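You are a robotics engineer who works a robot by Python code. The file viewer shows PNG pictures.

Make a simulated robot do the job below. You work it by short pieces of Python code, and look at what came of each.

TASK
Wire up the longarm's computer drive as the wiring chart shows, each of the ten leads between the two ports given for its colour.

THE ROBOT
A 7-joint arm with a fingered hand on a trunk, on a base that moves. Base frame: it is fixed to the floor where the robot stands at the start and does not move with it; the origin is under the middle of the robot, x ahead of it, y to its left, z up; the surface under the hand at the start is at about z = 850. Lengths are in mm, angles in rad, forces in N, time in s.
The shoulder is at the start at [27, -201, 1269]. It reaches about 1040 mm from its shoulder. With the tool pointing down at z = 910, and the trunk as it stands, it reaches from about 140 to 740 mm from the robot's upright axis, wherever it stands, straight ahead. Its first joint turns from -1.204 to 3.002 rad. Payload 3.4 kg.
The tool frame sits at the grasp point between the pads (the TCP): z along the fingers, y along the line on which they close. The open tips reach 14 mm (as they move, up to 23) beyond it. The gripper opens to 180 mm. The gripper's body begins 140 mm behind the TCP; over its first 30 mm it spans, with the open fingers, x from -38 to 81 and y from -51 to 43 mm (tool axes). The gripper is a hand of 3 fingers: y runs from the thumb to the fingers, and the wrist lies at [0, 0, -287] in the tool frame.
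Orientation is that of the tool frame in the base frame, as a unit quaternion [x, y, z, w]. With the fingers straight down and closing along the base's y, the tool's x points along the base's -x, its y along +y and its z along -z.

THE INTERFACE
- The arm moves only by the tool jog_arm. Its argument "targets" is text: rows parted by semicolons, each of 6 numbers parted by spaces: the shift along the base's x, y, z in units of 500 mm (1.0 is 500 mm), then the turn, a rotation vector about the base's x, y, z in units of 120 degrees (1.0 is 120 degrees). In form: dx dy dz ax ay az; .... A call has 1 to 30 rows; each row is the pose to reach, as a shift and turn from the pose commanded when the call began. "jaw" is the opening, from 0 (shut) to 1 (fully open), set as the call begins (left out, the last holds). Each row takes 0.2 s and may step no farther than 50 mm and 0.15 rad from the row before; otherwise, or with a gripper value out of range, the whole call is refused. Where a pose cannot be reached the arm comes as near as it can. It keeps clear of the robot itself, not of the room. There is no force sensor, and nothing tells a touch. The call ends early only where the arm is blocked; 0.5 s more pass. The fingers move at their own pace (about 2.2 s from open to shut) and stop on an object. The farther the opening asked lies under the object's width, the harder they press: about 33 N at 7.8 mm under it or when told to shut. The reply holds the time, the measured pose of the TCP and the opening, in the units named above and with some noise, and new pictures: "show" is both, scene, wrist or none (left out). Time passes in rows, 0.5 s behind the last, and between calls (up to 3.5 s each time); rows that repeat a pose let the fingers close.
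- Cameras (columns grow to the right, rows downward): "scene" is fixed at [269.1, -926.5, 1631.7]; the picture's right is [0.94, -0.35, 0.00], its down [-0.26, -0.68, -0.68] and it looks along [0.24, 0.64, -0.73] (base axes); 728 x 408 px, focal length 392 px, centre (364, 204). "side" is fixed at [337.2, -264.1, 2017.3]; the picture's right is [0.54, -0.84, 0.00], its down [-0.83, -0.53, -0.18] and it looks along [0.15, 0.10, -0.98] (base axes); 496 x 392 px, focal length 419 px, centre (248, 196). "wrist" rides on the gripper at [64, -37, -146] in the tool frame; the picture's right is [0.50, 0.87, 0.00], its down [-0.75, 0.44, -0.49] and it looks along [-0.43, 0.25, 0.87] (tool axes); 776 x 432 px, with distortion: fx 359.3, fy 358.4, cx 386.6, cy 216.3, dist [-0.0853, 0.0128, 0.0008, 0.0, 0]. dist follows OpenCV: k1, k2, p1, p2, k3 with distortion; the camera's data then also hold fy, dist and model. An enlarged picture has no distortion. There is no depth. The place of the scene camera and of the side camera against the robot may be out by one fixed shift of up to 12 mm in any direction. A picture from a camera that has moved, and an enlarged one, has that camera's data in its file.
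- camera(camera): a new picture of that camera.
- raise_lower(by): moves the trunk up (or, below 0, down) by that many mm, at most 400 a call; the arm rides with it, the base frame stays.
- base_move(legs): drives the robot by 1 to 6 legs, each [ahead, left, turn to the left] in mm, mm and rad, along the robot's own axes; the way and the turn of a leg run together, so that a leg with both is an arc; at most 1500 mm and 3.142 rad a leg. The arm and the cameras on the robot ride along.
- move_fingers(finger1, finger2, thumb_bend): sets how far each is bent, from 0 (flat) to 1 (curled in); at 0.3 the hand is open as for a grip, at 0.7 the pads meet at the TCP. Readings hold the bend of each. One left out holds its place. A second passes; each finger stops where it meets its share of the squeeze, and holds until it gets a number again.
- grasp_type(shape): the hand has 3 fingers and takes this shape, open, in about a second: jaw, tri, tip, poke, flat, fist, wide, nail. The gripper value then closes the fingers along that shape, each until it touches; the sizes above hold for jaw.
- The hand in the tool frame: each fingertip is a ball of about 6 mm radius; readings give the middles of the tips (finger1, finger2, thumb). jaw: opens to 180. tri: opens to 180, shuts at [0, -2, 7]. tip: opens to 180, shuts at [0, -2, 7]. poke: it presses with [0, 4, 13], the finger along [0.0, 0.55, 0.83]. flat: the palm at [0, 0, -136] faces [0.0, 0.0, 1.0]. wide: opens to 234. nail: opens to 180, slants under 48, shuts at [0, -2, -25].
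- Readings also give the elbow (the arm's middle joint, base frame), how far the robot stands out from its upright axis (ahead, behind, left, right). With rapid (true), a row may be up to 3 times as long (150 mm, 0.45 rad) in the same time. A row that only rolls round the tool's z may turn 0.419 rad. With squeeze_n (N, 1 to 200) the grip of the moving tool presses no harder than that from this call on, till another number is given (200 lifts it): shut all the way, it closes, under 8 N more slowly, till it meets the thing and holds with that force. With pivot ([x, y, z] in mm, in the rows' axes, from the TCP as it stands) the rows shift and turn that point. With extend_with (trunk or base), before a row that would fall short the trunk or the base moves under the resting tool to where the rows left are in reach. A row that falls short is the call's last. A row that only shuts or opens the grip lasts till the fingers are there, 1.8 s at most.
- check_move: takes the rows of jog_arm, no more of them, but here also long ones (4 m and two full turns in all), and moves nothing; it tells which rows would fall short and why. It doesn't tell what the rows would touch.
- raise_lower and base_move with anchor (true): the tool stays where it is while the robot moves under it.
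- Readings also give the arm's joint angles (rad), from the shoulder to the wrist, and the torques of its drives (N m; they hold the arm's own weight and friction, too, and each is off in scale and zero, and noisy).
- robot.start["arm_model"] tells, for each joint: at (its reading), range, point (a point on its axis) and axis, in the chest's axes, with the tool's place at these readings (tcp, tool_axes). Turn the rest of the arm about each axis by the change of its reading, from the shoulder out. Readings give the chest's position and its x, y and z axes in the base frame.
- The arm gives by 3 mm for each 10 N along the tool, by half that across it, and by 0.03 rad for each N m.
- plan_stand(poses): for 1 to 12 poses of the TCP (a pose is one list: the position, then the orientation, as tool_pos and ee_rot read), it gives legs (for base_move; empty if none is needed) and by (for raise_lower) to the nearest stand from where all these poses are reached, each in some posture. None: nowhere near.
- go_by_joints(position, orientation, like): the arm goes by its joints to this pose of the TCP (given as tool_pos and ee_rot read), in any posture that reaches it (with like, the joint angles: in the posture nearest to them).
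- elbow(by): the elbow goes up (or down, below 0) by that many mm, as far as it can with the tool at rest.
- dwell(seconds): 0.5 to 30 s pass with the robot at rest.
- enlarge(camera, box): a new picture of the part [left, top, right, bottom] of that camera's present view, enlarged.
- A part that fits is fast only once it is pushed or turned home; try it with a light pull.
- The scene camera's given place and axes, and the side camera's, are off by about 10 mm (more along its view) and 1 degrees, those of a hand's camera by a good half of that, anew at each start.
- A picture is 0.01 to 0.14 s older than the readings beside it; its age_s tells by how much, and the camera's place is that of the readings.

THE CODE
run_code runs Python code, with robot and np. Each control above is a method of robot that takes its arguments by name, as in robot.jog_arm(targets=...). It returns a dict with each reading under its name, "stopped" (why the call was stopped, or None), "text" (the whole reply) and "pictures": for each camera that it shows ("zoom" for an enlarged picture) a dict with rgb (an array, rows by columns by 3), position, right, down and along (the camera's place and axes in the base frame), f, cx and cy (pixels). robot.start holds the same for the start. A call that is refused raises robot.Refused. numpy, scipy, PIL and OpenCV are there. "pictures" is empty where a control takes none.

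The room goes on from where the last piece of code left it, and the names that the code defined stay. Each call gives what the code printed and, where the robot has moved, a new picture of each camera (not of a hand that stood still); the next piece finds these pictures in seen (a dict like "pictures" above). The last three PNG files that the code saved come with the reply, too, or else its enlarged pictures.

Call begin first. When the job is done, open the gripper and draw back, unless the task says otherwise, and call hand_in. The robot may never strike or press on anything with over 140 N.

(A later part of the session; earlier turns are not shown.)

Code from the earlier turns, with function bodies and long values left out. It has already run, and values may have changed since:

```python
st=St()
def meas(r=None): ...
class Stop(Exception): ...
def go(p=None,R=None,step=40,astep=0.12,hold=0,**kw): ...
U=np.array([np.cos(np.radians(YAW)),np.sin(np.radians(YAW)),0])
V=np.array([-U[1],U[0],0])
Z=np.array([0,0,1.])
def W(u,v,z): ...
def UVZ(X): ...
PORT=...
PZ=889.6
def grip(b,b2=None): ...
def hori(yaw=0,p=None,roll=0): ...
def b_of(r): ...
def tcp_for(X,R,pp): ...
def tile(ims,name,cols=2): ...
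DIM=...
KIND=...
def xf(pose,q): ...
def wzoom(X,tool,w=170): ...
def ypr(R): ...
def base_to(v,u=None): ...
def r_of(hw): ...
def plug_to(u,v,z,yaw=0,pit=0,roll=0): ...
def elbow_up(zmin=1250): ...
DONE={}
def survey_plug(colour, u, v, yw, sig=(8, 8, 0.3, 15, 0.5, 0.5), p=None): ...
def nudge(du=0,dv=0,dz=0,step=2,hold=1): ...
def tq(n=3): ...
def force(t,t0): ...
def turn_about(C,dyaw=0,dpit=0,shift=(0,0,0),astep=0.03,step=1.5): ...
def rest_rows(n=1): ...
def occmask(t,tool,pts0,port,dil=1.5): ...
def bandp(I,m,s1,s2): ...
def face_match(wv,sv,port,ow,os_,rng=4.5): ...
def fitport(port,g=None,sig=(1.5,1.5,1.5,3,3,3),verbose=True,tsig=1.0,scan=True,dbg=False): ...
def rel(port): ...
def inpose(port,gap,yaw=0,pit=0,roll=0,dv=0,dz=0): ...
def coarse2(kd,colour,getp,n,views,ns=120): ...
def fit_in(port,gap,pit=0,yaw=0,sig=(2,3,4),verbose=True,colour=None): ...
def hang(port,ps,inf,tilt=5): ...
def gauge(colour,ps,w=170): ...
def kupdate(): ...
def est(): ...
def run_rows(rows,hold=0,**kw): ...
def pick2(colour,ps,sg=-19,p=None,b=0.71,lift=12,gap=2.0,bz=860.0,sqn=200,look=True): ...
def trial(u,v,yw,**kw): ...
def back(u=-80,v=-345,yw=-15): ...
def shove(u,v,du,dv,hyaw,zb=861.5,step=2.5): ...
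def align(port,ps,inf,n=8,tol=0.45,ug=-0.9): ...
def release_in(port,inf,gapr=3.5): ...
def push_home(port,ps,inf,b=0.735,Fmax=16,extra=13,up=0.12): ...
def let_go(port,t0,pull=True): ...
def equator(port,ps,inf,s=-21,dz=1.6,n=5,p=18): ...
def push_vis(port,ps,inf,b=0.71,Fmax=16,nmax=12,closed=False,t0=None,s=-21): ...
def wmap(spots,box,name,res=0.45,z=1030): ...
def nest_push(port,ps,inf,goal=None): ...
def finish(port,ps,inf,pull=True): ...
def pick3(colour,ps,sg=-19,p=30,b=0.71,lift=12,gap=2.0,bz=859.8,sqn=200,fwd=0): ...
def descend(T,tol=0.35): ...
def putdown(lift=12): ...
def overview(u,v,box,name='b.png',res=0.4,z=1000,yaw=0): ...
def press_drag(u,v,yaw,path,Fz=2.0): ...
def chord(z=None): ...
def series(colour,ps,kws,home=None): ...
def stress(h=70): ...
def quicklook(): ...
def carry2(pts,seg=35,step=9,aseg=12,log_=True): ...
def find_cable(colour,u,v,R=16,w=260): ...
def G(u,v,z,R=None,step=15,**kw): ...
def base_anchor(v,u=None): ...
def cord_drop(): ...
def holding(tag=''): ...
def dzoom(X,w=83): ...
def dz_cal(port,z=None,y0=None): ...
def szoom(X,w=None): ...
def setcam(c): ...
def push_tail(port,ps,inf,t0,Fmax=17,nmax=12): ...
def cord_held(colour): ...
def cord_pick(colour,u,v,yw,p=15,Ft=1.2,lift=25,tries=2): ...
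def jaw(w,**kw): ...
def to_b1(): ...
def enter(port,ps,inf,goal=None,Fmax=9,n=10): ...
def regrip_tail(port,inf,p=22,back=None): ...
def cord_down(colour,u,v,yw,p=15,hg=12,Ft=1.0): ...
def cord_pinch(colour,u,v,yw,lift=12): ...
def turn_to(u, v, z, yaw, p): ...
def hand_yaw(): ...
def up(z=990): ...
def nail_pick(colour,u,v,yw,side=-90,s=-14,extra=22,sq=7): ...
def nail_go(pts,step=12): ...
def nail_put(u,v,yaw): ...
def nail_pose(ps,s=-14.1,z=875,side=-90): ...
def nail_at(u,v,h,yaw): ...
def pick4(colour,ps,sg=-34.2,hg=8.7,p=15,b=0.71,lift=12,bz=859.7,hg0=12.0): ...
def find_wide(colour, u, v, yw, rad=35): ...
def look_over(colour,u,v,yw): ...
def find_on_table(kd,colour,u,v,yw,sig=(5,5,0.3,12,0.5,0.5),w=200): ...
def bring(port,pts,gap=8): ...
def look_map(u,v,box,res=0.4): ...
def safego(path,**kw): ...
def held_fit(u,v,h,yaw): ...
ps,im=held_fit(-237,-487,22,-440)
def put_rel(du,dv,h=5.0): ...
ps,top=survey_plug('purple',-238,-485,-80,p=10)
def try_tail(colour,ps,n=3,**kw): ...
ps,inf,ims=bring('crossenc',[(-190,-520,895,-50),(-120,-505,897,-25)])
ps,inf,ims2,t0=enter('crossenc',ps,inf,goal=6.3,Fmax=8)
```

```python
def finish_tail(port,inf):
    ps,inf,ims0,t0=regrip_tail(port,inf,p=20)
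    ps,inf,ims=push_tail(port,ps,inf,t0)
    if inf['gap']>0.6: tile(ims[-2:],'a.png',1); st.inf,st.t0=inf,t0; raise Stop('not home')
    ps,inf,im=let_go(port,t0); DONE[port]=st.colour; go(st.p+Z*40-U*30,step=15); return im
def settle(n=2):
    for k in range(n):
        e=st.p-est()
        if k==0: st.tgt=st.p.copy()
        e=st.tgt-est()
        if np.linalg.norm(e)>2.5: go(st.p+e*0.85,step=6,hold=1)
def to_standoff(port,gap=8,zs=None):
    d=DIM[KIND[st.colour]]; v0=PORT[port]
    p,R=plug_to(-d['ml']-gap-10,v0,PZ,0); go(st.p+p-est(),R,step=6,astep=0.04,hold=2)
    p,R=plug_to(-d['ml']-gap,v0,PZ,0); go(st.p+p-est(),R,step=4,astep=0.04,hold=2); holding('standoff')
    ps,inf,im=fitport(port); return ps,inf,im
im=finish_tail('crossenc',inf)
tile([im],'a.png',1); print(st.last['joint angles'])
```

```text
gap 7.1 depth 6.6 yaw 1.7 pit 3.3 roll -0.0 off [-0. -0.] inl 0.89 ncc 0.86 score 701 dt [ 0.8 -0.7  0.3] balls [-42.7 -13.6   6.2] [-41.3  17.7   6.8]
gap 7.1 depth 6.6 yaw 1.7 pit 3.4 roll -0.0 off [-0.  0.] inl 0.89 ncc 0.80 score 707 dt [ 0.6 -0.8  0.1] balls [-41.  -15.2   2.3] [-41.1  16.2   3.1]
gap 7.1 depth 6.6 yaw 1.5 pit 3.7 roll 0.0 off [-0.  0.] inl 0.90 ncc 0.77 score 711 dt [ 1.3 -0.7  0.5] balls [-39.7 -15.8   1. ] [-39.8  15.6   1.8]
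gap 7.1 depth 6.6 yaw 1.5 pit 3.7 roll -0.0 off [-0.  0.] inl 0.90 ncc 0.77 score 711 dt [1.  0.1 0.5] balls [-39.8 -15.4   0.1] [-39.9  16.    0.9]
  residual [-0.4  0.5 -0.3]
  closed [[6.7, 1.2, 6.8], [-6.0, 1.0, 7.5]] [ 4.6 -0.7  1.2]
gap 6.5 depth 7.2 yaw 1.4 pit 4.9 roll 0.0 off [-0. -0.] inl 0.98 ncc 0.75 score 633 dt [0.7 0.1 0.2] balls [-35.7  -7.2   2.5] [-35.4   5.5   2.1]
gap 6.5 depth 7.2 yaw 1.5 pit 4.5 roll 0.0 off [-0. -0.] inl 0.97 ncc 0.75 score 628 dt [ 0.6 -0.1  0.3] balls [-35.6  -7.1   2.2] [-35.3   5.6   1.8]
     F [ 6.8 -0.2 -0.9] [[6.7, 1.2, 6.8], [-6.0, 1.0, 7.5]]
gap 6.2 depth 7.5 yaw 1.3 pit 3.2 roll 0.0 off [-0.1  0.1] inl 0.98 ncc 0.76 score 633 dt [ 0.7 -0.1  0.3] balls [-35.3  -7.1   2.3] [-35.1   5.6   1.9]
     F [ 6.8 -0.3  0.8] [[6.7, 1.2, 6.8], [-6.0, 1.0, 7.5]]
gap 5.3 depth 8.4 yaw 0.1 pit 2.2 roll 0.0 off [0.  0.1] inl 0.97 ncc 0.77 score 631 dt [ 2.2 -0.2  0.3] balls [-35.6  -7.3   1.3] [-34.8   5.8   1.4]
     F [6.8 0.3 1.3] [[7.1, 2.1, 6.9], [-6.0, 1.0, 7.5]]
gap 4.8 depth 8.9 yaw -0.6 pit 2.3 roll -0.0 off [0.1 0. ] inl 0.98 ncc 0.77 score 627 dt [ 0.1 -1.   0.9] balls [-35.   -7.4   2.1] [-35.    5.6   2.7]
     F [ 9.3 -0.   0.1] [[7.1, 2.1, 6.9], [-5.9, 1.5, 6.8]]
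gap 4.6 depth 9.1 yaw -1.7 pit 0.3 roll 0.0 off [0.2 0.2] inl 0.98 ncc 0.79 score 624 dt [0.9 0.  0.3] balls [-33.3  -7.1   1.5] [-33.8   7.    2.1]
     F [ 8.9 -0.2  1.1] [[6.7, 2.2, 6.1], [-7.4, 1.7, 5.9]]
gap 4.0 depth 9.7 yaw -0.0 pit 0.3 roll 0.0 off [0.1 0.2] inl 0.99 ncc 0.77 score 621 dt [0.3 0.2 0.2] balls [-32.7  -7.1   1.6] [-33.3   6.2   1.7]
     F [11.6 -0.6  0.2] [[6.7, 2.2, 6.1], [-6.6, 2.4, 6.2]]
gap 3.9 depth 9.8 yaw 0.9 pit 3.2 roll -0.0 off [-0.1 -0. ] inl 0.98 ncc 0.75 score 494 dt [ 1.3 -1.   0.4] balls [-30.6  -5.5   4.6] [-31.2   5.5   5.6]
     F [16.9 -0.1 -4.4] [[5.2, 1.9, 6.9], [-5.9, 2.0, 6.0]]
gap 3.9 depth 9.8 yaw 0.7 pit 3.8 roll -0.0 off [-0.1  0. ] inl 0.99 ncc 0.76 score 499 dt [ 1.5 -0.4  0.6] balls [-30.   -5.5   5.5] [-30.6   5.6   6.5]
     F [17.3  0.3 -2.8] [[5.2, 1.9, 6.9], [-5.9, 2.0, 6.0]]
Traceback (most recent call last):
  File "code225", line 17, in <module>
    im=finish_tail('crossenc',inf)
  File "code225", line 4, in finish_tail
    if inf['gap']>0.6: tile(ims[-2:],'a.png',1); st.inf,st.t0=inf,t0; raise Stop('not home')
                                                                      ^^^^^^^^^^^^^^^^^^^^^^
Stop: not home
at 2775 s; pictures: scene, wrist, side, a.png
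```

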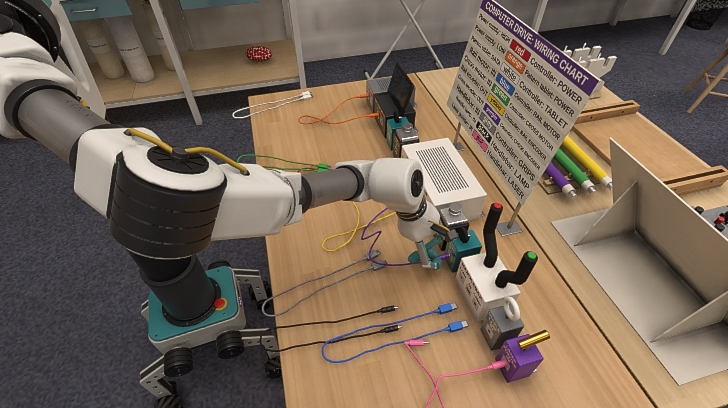

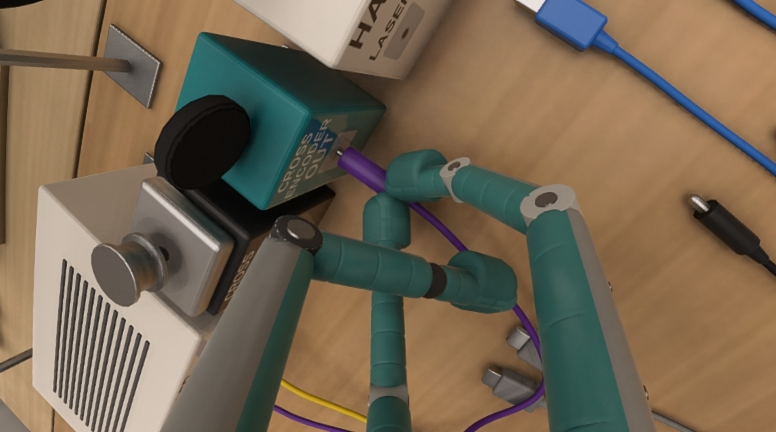

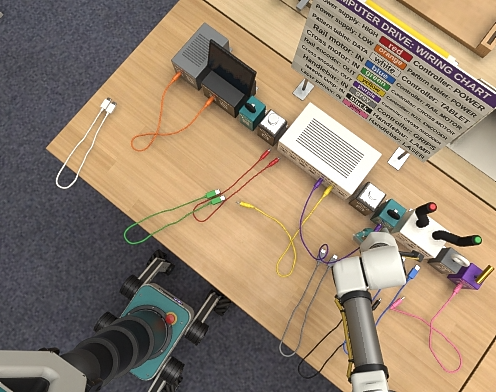

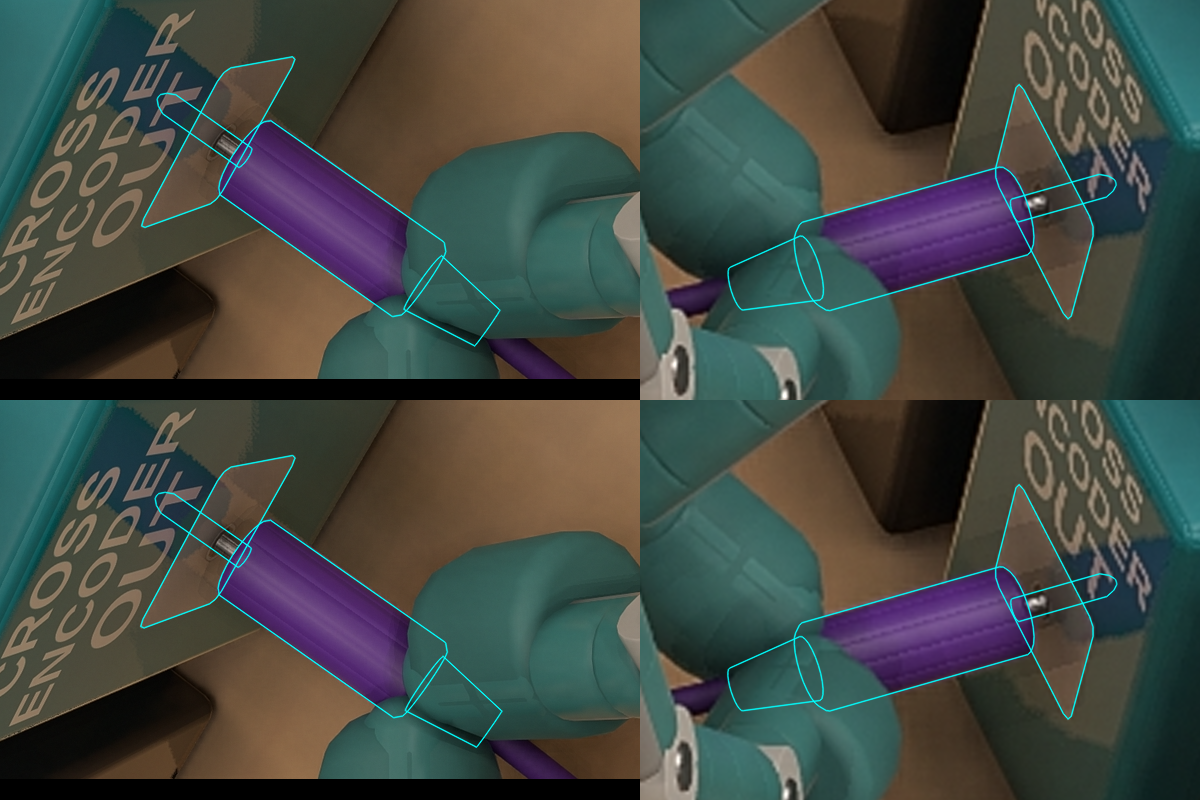

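```python
def unload(t0):
    for k in range(7):
        F=force(tq(2),t0)
        if F[0]<3.5: break
        nudge(-float(np.clip(F[0]*0.5,1.5,5)),0,0,step=2.5,hold=0)
def finish_any(port,inf,modes=('tail','body','tail'),t0=None):
    d=DIM[KIND[st.colour]]
    for m in modes:
        if t0 is not None: unload(t0)
        sb=np.mean([q[0] for q in inf['balls']]); hb=np.mean([q[2] for q in inf['balls']])
        if hb>8.5: nudge(0,0,2,hold=0)
        grip(0.68); grip(b_of(r_of(max(5.8,d['hw']))+3.5)); st.last=robot.dwell(seconds=0.5)
        if m=='tail' and sb>-30: nudge(-34-sb,0,0,step=5,hold=0)
        turn_about(meas()[0],0,22-(90-np.degrees(np.arcsin(-st.R.apply([0,0,1])[2]))),step=4,astep=0.06)
        ps,inf,im=fit_in(port,inf['gap'],inf['pit']+1,0,sig=(1.5,2,3))
        if inf['score']<120: tile([im],'a.png',1); raise Stop('lost')
        if m=='tail':
            ps,inf,im1=equator(port,ps,inf,s=-38,dz=-0.7,p=20)
            t0=tq(3); grip(0.71); print('  closed',st.last['fingertips'][:2],force(tq(2),t0).round(1))
            ps,inf,im2=fit_in(port,inf['gap'],inf['pit'],inf['yaw'],sig=(1,3,3))
            ps,inf,ims=push_tail(port,ps,inf,t0,Fmax=15.5)
        else:
            ps,inf,im1=equator(port,ps,inf,s=-21.5,p=22); ps,inf,ims,t0=push_vis(port,ps,inf,nmax=14)
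        st.inf,st.t0=inf,t0
        if inf['gap']<0.6:
            ps,inf,im=let_go(port,t0); DONE[port]=st.colour; go(st.p+Z*40-U*30,step=15); return im
    tile(ims[-2:],'a.png',1); raise Stop('not home')
im=finish_any('crossenc',st.inf,t0=st.t0)
tile([im],'a.png',1)
```

```text
gap 3.0 depth 10.7 yaw -0.1 pit 1.7 roll -0.0 off [0.1 0.1] inl 0.89 ncc 0.83 score 720 dt [ 0.9 -0.5 -0.2] balls [-42.6 -15.6   1.9] [-43.7  14.5   2.6]
gap 3.1 depth 10.6 yaw 0.5 pit 0.6 roll -0.0 off [0.  0.1] inl 0.89 ncc 0.81 score 722 dt [ 1.3  0.  -0.4] balls [-40.5 -13.3  -1.4] [-40.4  16.9  -0.6]
gap 3.1 depth 10.6 yaw 0.6 pit 0.4 roll 0.0 off [0.1 0.1] inl 0.91 ncc 0.79 score 720 dt [ 1.9 -0.8 -0.4] balls [-39.5 -15.3  -2.2] [-39.4  14.9  -1.4]
  residual [-0.4  0.6  0.1]
  closed [[7.0, 1.4, 6.8], [-6.3, 1.4, 6.8]] [ 5.8 -0.  -0.5]
gap 2.9 depth 10.8 yaw 0.3 pit 0.1 roll 0.0 off [0.2 0.1] inl 0.97 ncc 0.76 score 688 dt [ 0.9 -1.   0.5] balls [-35.4  -6.8   0.2] [-35.6   5.5  -0.2]
gap 3.0 depth 10.7 yaw 0.3 pit -0.1 roll 0.0 off [0.  0.2] inl 0.97 ncc 0.76 score 694 dt [ 1.  -0.9  0.1] balls [-35.3  -7.2   0.3] [-35.    5.8   0.4]
     F [ 9.  -0.   0.3] [[6.2, 1.9, 6.9], [-6.8, 1.8, 7.1]]
gap 2.4 depth 11.3 yaw 0.3 pit -0.8 roll 0.0 off [0.  0.3] inl 0.96 ncc 0.73 score 715 dt [1.3 0.2 0.6] balls [-34.6  -8.8  -0.3] [-34.6   5.   -0.2]
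     F [10.  -0.5 -0.6] [[8.0, 2.1, 6.4], [-5.8, 2.3, 6.4]]
gap 1.8 depth 11.9 yaw 0.0 pit -2.4 roll 0.0 off [0.2 0.2] inl 0.98 ncc 0.74 score 740 dt [ 1.9 -0.2  0.4] balls [-30.2  -5.1  -6.2] [-31.    5.9  -5.3]
     F [ 5.8 -0.6  5.4] [[4.9, 3.4, 7.5], [-6.1, 3.8, 6.5]]
gap 1.8 depth 11.9 yaw 0.1 pit -2.7 roll 0.0 off [0.2 0.3] inl 0.98 ncc 0.73 score 739 dt [2.1 0.7 0.1] balls [-28.6  -3.7  -6.6] [-29.2   4.1  -6.4]
     F [10.7 -0.3  5.1] [[2.9, 2.5, 7.5], [-4.9, 3.1, 7.2]]
gap 1.6 depth 12.1 yaw -0.2 pit -1.8 roll 0.0 off [0.2 0.2] inl 0.99 ncc 0.72 score 737 dt [0.3 0.3 0.7] balls [-29.9  -4.1  -7.1] [-29.7   4.5  -5.6]
     F [10.6 -0.4  4.1] [[3.3, 6.2, 8.3], [-5.3, 5.5, 7.1]]
gap 1.2 depth 12.5 yaw -0.7 pit -1.7 roll 0.0 off [0.2 0.1] inl 0.96 ncc 0.68 score 747 dt [ 1.7 -0.5 -1. ] balls [-23.1  -6.8  -7.4] [-23.2   5.   -7.9]
     F [ 9.2 -0.9  9.1] [[6.1, -0.7, 6.2], [-5.7, -0.4, 6.9]]
gap 1.6 depth 12.1 yaw -0.3 pit -1.5 roll 0.0 off [0.2 0.2] inl 0.91 ncc 0.80 score 732 dt [ 0.2  0.3 -0.2] balls [-32.8 -15.   -3.2] [-33.1  16.5  -2.7]
gap 1.4 depth 12.3 yaw -1.3 pit -0.1 roll 0.0 off [0.2 0.1] inl 0.89 ncc 0.73 score 668 dt [ 1.2 -0.6  0.4] balls [-23.6 -15.9  -0.4] [-24.4  15.5   0.2]
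gap 1.4 depth 12.3 yaw -1.5 pit 0.5 roll 0.0 off [0.2 0.1] inl 0.90 ncc 0.71 score 664 dt [ 1.2 -0.5  0.3] balls [-23.6 -15.6   0.2] [-24.6  15.8   0.8]
  residual [0.4 0.2 0.6]
  closed [[8.8, 3.4, 7.9], [-9.5, 2.7, 8.2]] [ 7.1  0.  -1.3]
gap 1.5 depth 12.2 yaw -1.4 pit 0.5 roll 0.0 off [0.1 0.2] inl 0.88 ncc 0.71 score 618 dt [ 1.4  0.3 -0.4] balls [-20.9  -9.4   0.1] [-20.5   9.    0.3]
gap 1.4 depth 12.3 yaw -1.3 pit -0.1 roll 0.0 off [0.2 0.2] inl 0.89 ncc 0.69 score 606 dt [ 1.7  0.1 -0.3] balls [-20.3 -10.2   0.5] [-21.    8.2   0.9]
     F [ 8.8  0.4 -0.8] [[9.6, 3.9, 7.9], [-8.8, 4.2, 7.7]]
gap 0.6 depth 13.1 yaw -0.4 pit 0.5 roll -0.0 off [0.1 0.1] inl 0.88 ncc 0.65 score 583 dt [ 0.9 -0.4 -0.3] balls [-20.1 -10.1   1. ] [-20.1   7.5   0.2]
     F [11.3 -0.  -2. ] [[9.2, 5.0, 7.7], [-8.4, 5.3, 8.7]]
gap -0.2 depth 13.9 yaw -0.7 pit 0.9 roll 0.0 off [0.2 0.1] inl 0.87 ncc 0.62 score 561 dt [ 1.8 -0.9  0.2] balls [-19.   -9.4   1.1] [-20.    8.6   2.3]
     F [12.2 -0.4 -0.4] [[8.3, 5.4, 8.4], [-9.7, 5.9, 7.3]]
gap -0.2 depth 13.9 yaw -0.8 pit 1.1 roll 0.0 off [0.1 0.1] inl 0.87 ncc 0.60 score 553 dt [0.8 0.8 0.5] balls [-19.2  -9.4  -0.5] [-20.1   7.7   0.8]
     F [13.8 -0.1 -1.4] [[8.5, 7.1, 9.2], [-8.6, 7.4, 8.0]]
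  pull [-2.8  0.3  3.4]
gap -0.1 depth 13.8 yaw -0.2 pit -0.4 roll -0.0 off [0.1 0.2] inl 0.90 ncc 0.90 score 690 dt [ 0.4 -1.   0. ] balls [-48.3 -16.3  24.2] [-48.9  13.6  25. ]
at 2824 s; pictures: scene, wrist, side, a.png
```

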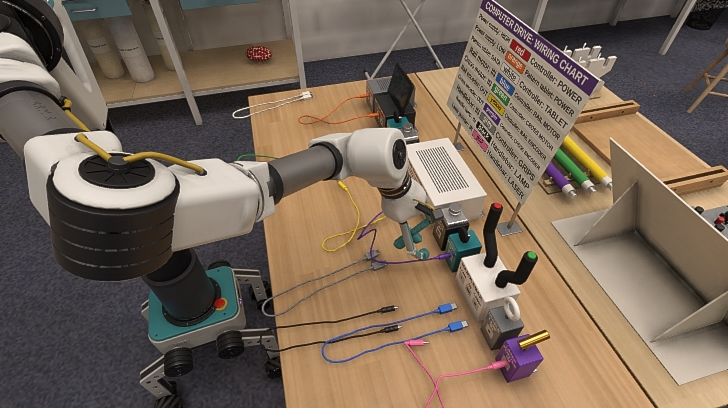

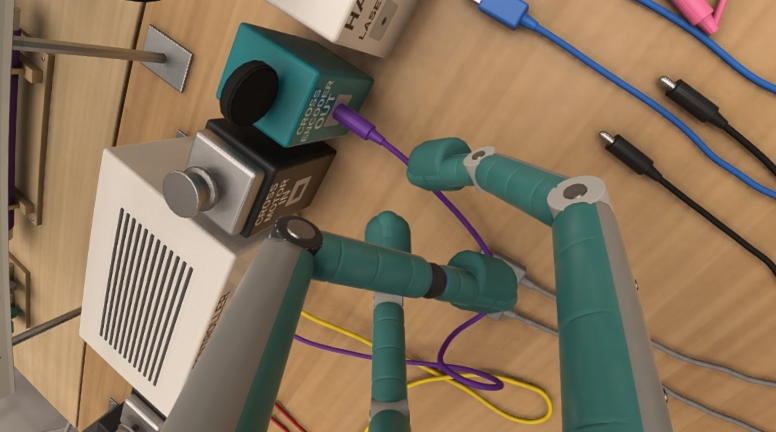

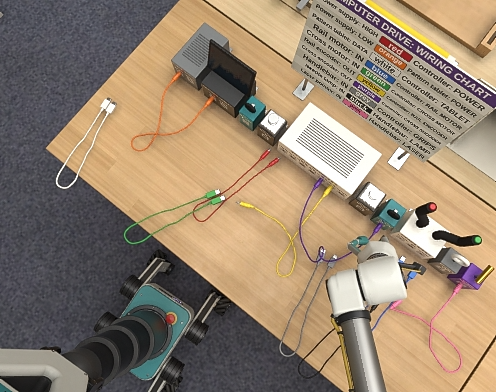

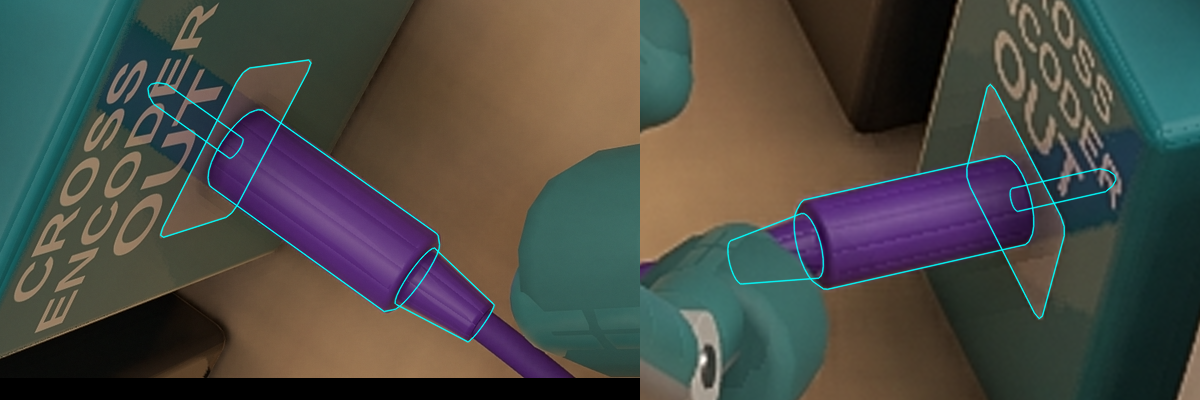

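```python
def top_drag(u,v,ztop,path,yaw=0,Fz=1.5):
    R=hori(yaw,10); pp=np.array([0,3,7.0]); up(940); grip(0.70)
    tp=lambda a,b,z: tcp_for(W(a,b,z),R,pp); t=tp(u,v,900)
    safego([(t*[1,1,0]+Z*st.p[2],R),(t,R)])
    for z in (ztop+22,ztop+15,ztop+11): go(st.p+tp(u,v,z)-est(),step=4)
    t0=tq(3); im=wzoom(W(u,v,ztop),meas())
    for k in range(9):
        go(st.p-Z*0.9,step=2); F=force(tq(2),t0)
        if F[2]<-Fz: break
    print('pressed: ball z %.1f'%(est()+R.apply(pp))[2],F.round(1)); p0=st.p.copy()
    for a,b in path: go(p0+U*(a-u)+V*(b-v),step=4); print('  ',force(tq(1),t0).round(1))
    go(st.p+Z*32,step=8); return im
up(); base_to(-60,u=-700); st.kb=None; elbow_up(1300)
overview(-170,-110,(20,-330,60,-300))
```

```text
base None [-16.1, 6.8, -0.004] (array([-697.93,  -62.81]), -0.004) tool [ -37.98 -419.14  994.  ]
at 2835 s; pictures: scene, wrist, side, b.png
```

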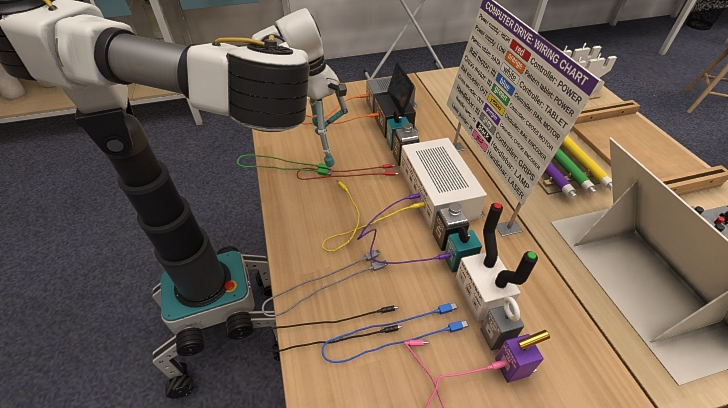

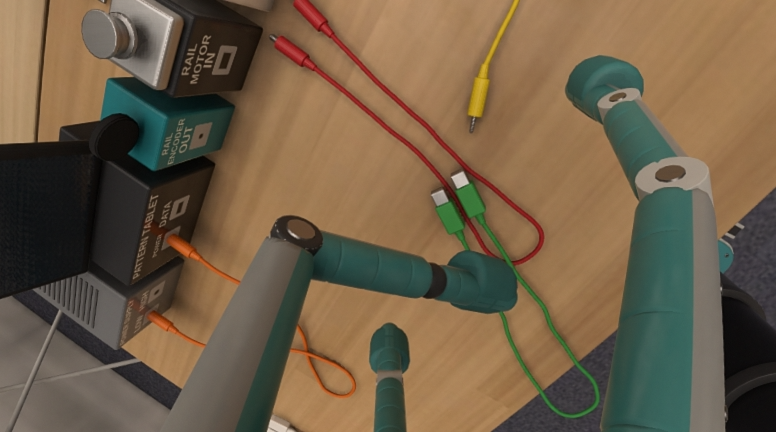

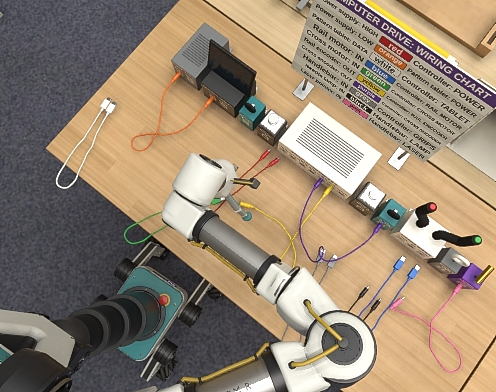

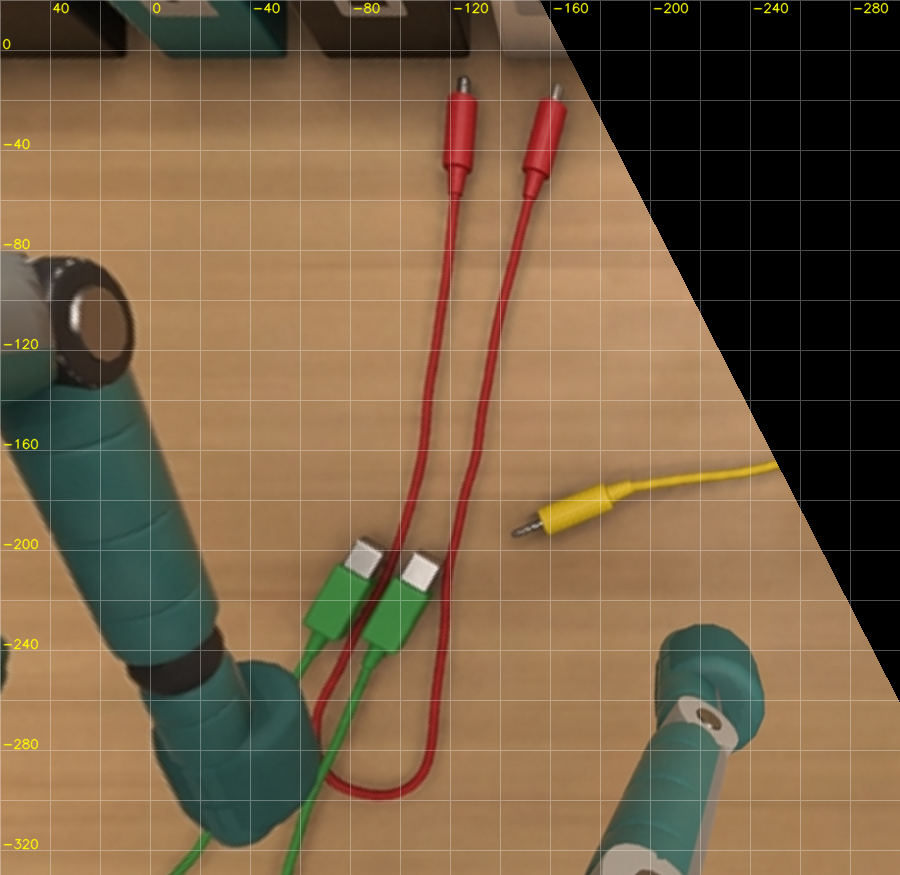

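```python
im=top_drag(-219,-77,863.5,[(-205,-50),(-195,-25)],yaw=-117)
up(960); turn_to(-230,-100,960,-27,18)
ps,top=survey_plug('green',-214,-104,-27,p=18); tile([im,top],'a.png',2)
```

```text
pressed: ball z 870.7 [-0.2  0.2 -4.4]
   [ 0.1  0.7 -1. ]
   [0.1 0.6 0.9]
green at [-212.9 -105.   857.1] yaw -30.4 inl 0.85 score 545
  blocked area left/right mm2 [234.25, 37.1875]
at 2862 s; pictures: scene, wrist, side, a.png
```

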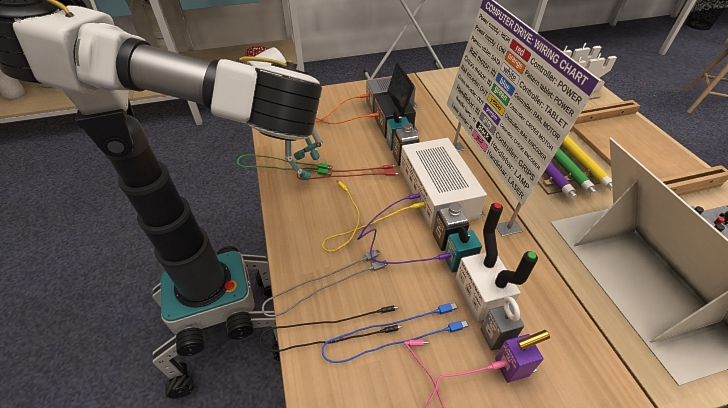

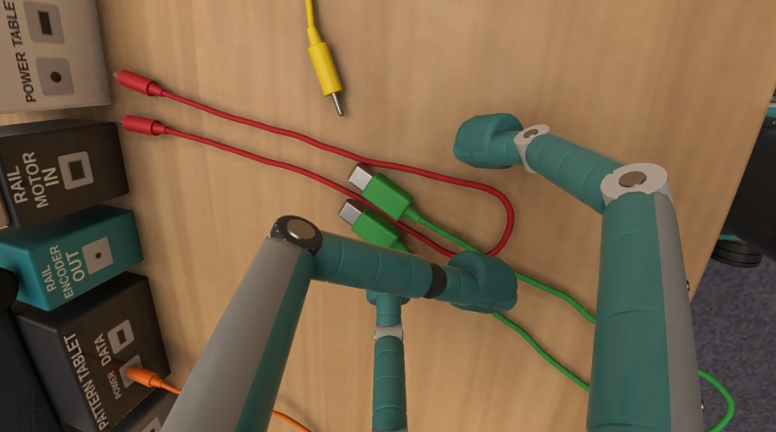

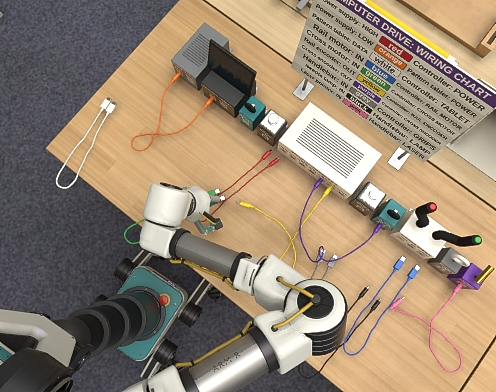

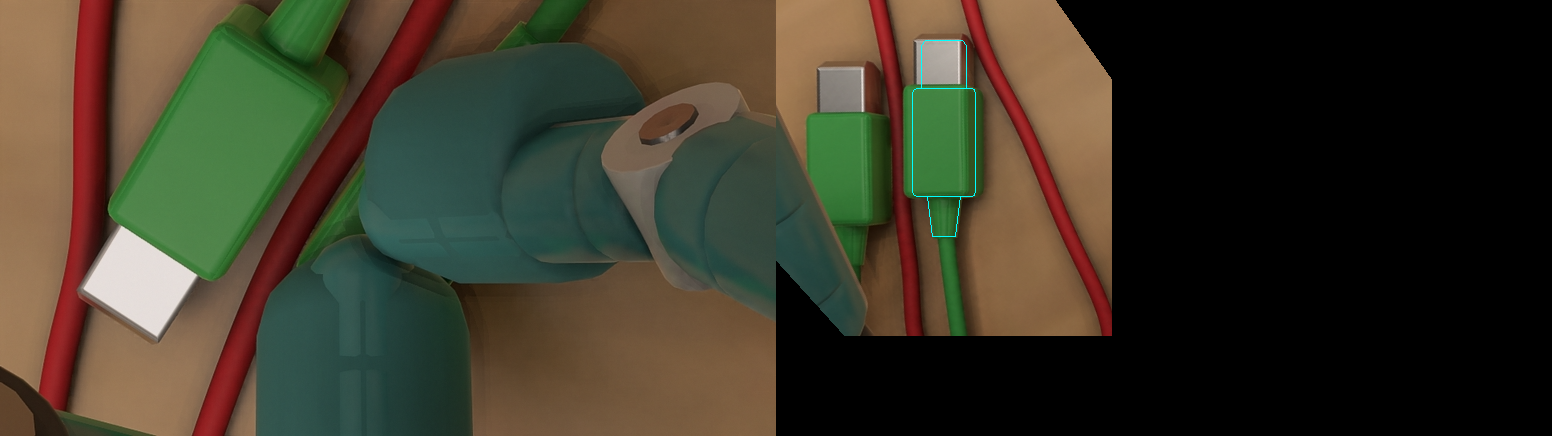

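```python
c,y2=cord_pinch('green',-298,-30,-30,lift=10)
go(st.p+V*55-U*40,hori(-45,15),step=7); go(st.p-Z*7,step=4); cord_drop()
ps,top=survey_plug('green',-213,-105,-30,p=18); tile([top],'a.png',2)
```

```text
cable at [-297.5  -29.1] yaw -29 width 3.8
down: ball z 860.4 [-0.2  0.2 -2.5] err [-1.5 -0.1]
closed [[3.4, 2.7, 6.8], [-4.3, 0.1, 6.9]] [[3.4, 2.7, 6.8], [-4.3, 0.1, 6.9]]
green at [-214.9 -105.1  856.3] yaw -29.7 inl 0.78 score 533
  blocked area left/right mm2 [70.4375, 34.75]
at 2889 s; pictures: scene, wrist, side, a.png
```

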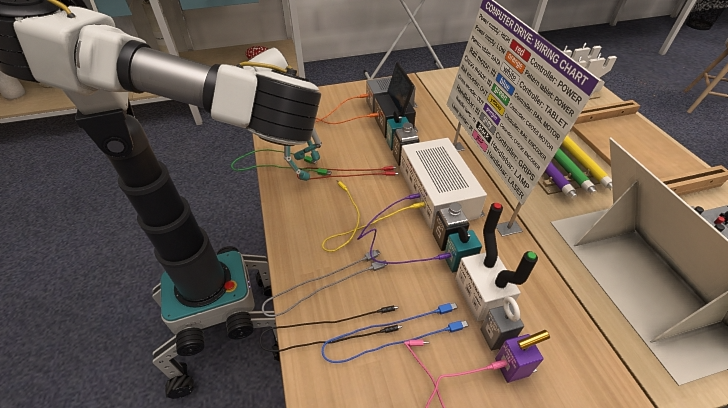

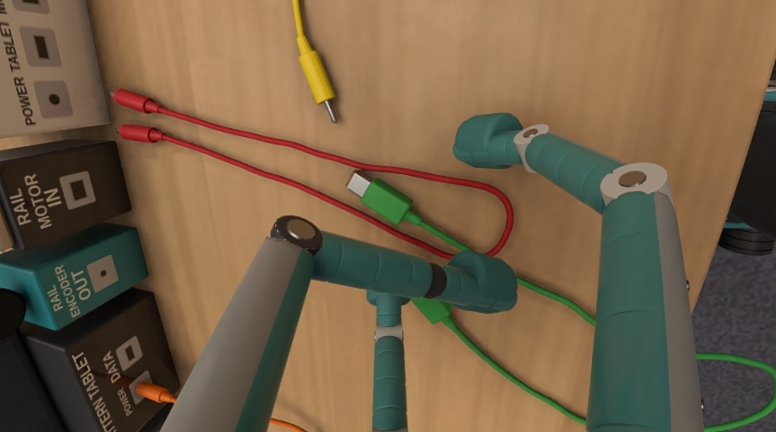

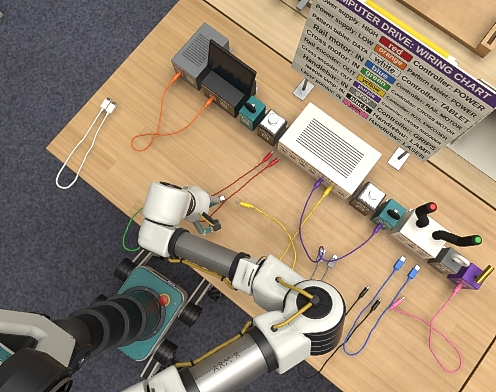

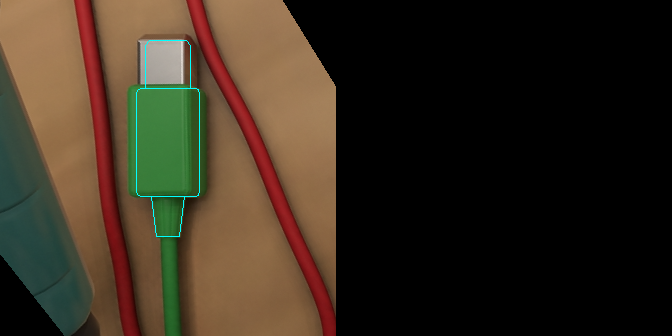

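```python
ok=nail_pick('green',-215,-105,-30,side=-30,s=-13.6,extra=20); print(ok)
ims=list(st.dbg[1:])
if ok:
    nail_go([(-215,-120,70,-30),(-200,-230,130,-45),(-150,-350,110,-40),(-90,-405,50,-15)],step=15)
tile(ims,'a.png',2)
```

```text
green at [-214.3 -103.8  856.4] yaw -29.4 inl 0.79 score 545
nail down 858.9 [ 0.3 -0.1 -2.5] shut [[9.8, 2.7, -27.0], [-16.4, 10.6, -25.4], [0.2, -10.5, -25.5]] lifted [[9.8, 2.7, -27.0], [-16.3, 9.9, -25.1], [0.2, -10.5, -25.5]] 15.8
True
[-103. -414.  881.] 14.1 [ 1.35  1.04 -1.79  1.64  1.41 -1.16 -1.62]
at 2921 s; pictures: scene, wrist, side, a.png
```

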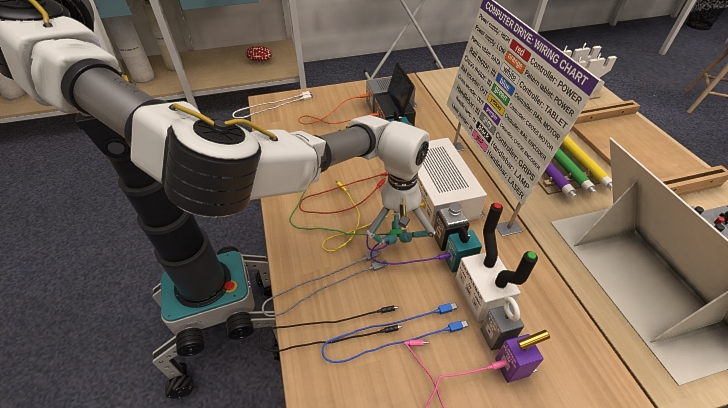

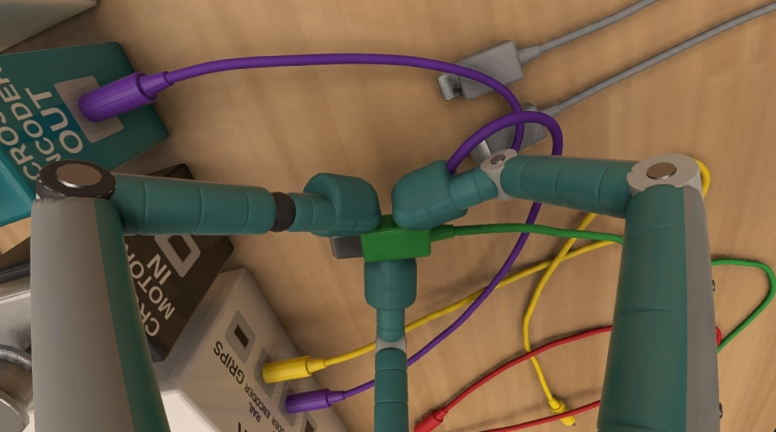

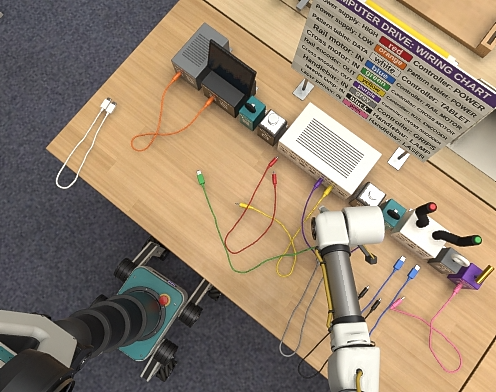

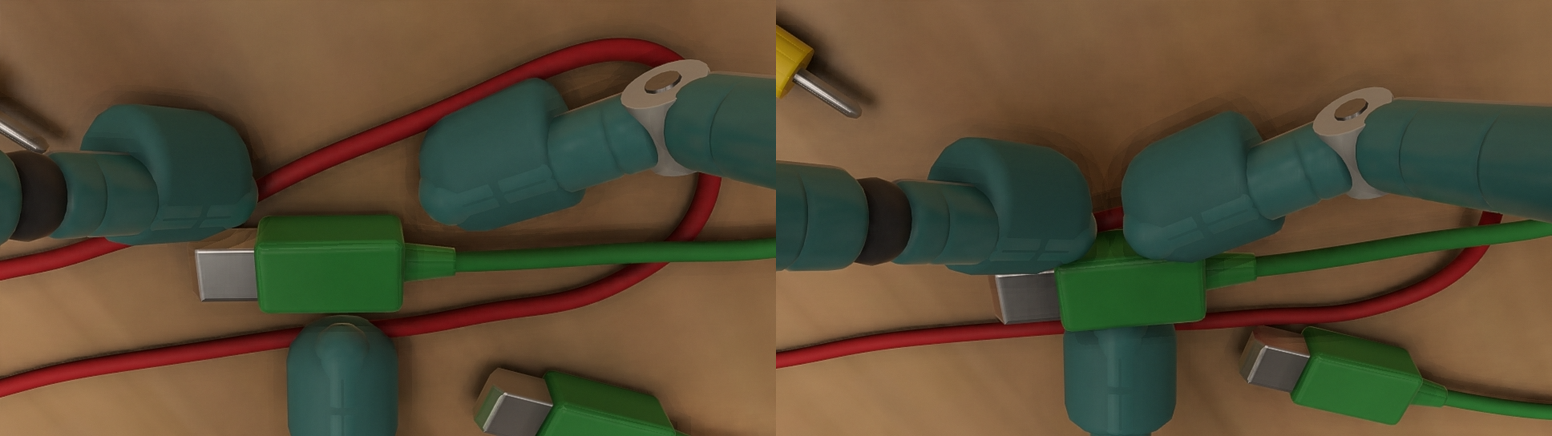

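```python
nail_go([(-74,-402,20,-5)],step=8); nail_put(-72,-400,-5)
up(); base_to(-200); st.kb=None; turn_to(-140,-400,1000,-10,0); to_b1(); turn_to(-120,-400,960,-5,18)
u,v,yw=look_over('green',-72,-402,-5)
ps,top=survey_plug('green',u,v,yw,p=18); tile([top],'a.png',2)
```

```text
[ -87. -415.  849.] 14.1 [ 1.3   0.97 -1.79  1.52  1.42 -1.11 -1.84]
base None [-15.1, -127.5, -0.003] (array([-683.6 , -196.35]), -0.003) tool [ -76.26 -525.97  991.9 ]
[[38.4, 21.8, 8.2], [-36.8, 20.7, 7.3], [0.1, 52.7, -37.9]]
blobs [[9.0, -77.0, -398.0, -23.0]]
green at [ -77.2 -400.4  856.8] yaw -24.3 inl 0.78 score 555
  blocked area left/right mm2 [3.5625, 0.0625]
at 2948 s; pictures: scene, wrist, side, a.png
```

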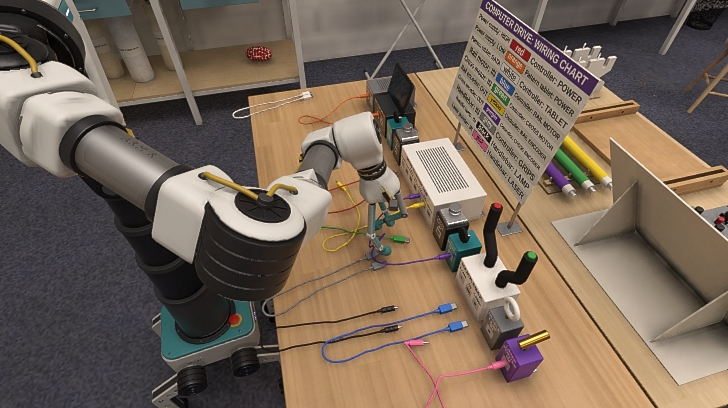

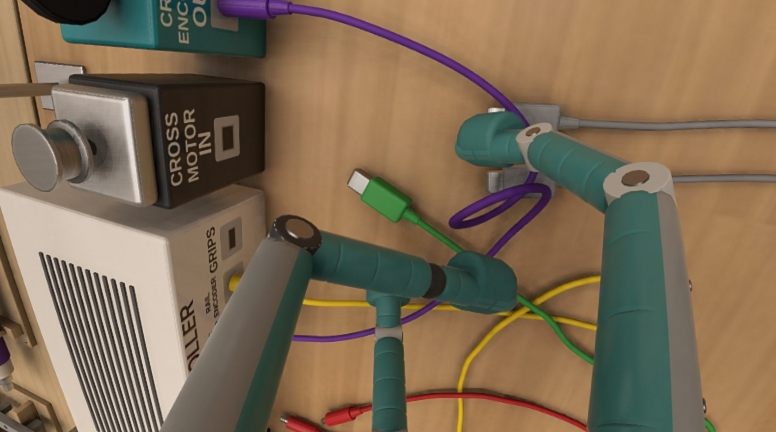

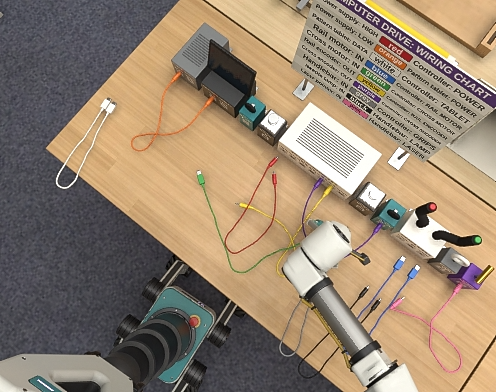

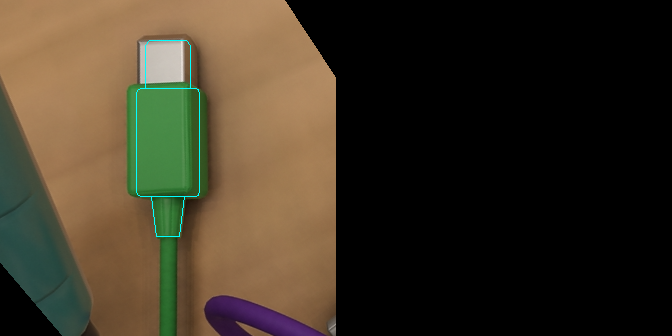

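```python
import inspect
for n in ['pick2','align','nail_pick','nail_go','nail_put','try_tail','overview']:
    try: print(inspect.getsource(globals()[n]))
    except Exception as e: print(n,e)
c=pick3.__code__
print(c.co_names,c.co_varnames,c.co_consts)
a=robot.camera(camera='wrist')['pictures']['wrist'];b=robot.camera(camera='scene')['pictures']['scene']
tile([a,b],'a.png',2)
```

```text
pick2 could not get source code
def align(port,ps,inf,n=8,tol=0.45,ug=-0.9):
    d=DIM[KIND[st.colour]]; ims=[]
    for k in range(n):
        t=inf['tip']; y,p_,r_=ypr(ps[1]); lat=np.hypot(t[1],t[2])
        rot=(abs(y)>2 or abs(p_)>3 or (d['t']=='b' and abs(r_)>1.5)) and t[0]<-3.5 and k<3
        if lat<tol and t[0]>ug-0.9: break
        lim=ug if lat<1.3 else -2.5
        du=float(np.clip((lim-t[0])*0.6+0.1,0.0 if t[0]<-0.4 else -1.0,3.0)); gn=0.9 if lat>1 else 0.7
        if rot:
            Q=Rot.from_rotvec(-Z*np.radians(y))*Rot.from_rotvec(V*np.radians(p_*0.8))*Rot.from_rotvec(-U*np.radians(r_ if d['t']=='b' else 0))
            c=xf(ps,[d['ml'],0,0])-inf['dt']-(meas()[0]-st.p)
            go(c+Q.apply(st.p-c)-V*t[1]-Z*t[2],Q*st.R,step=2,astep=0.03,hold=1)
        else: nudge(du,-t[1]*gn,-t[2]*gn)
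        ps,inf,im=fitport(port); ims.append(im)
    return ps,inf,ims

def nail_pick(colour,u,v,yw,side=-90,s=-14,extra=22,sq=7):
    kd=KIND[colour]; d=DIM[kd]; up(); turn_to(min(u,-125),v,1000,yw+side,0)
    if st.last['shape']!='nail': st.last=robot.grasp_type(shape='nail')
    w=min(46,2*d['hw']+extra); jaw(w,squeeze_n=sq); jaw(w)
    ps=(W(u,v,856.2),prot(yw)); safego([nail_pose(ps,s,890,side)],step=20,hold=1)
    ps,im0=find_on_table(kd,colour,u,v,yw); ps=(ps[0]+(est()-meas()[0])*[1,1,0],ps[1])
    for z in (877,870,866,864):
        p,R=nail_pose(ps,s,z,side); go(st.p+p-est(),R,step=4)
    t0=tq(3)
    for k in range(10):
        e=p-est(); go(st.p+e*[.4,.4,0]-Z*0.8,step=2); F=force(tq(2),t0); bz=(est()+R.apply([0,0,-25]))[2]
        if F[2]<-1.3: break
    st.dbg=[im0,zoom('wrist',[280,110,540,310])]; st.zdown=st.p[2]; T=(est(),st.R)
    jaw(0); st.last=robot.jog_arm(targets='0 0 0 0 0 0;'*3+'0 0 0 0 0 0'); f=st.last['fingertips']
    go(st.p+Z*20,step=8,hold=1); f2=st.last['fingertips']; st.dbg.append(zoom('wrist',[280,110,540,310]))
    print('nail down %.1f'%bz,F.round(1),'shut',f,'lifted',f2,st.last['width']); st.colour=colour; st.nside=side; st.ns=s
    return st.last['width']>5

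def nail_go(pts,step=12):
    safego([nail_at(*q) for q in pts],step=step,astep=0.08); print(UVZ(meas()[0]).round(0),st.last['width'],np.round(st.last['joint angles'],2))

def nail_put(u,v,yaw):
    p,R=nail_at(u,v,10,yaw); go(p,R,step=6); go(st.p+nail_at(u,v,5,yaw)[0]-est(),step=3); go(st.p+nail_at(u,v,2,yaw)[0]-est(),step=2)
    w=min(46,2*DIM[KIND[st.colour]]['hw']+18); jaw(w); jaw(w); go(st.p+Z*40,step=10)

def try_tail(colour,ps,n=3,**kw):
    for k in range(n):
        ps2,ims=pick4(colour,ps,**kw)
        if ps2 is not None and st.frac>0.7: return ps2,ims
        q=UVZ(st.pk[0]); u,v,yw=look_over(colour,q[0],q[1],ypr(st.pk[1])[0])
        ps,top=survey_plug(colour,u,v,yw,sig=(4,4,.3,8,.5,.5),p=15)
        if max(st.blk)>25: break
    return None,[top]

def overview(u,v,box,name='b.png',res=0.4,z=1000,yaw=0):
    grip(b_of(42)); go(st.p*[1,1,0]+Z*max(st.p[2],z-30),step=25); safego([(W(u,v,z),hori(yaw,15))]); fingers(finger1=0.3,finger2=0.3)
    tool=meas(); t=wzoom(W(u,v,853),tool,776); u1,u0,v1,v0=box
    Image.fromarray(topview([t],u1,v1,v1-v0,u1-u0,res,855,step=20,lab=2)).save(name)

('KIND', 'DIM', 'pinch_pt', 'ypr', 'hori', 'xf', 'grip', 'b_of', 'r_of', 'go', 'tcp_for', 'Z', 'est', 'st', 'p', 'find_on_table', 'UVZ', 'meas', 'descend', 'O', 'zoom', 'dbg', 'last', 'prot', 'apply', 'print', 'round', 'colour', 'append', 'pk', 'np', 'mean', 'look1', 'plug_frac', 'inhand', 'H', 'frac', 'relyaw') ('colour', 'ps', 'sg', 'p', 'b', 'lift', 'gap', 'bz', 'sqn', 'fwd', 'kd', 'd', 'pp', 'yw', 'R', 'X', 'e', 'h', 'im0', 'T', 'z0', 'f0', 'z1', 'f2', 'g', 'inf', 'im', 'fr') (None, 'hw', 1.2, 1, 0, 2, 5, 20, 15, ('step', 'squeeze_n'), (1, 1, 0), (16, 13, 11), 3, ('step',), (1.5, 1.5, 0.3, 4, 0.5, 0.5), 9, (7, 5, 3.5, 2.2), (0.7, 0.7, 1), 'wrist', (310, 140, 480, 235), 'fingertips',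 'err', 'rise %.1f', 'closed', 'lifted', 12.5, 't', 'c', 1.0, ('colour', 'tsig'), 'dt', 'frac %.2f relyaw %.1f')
at 2948 s; pictures: a.png
```

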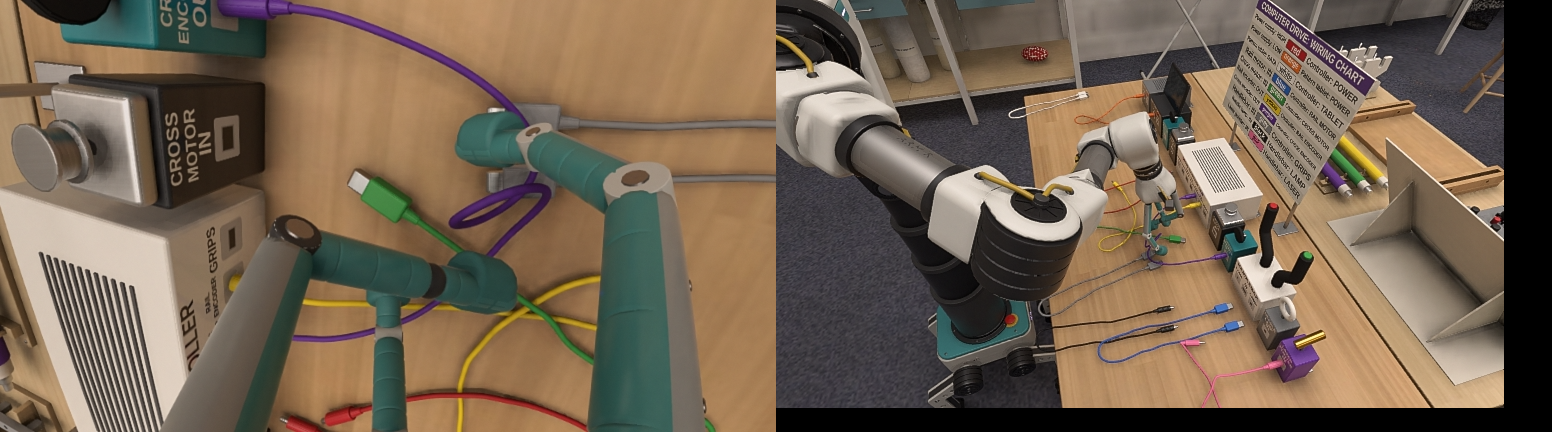

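```python
tool=meas()
a=wzoom(xf(ps,[-5,0,0]),tool,130); b=wzoom(W(0,PORT['crossmot'],PZ),tool,130); c=szoom(W(0,PORT['crossmot'],PZ)); d_=szoom(xf(ps,[-5,0,0]))
tile([a,b,c,d_],'a.png',2)
print(UVZ(ps[0]),ypr(ps[1]),st.last['joint angles'],st.last['fingertips'])
```

```text
[ -77.25 -400.38  856.78] [-24.3   -0.33   0.36] [1.302, 0.949, -1.824, 2.018, 0.878, -1.258, -1.381] [[36.5, 22.0, 7.0], [-37.5, 21.1, 7.8], [0.1, 52.7, -37.9]]
at 2948 s; pictures: a.png
```

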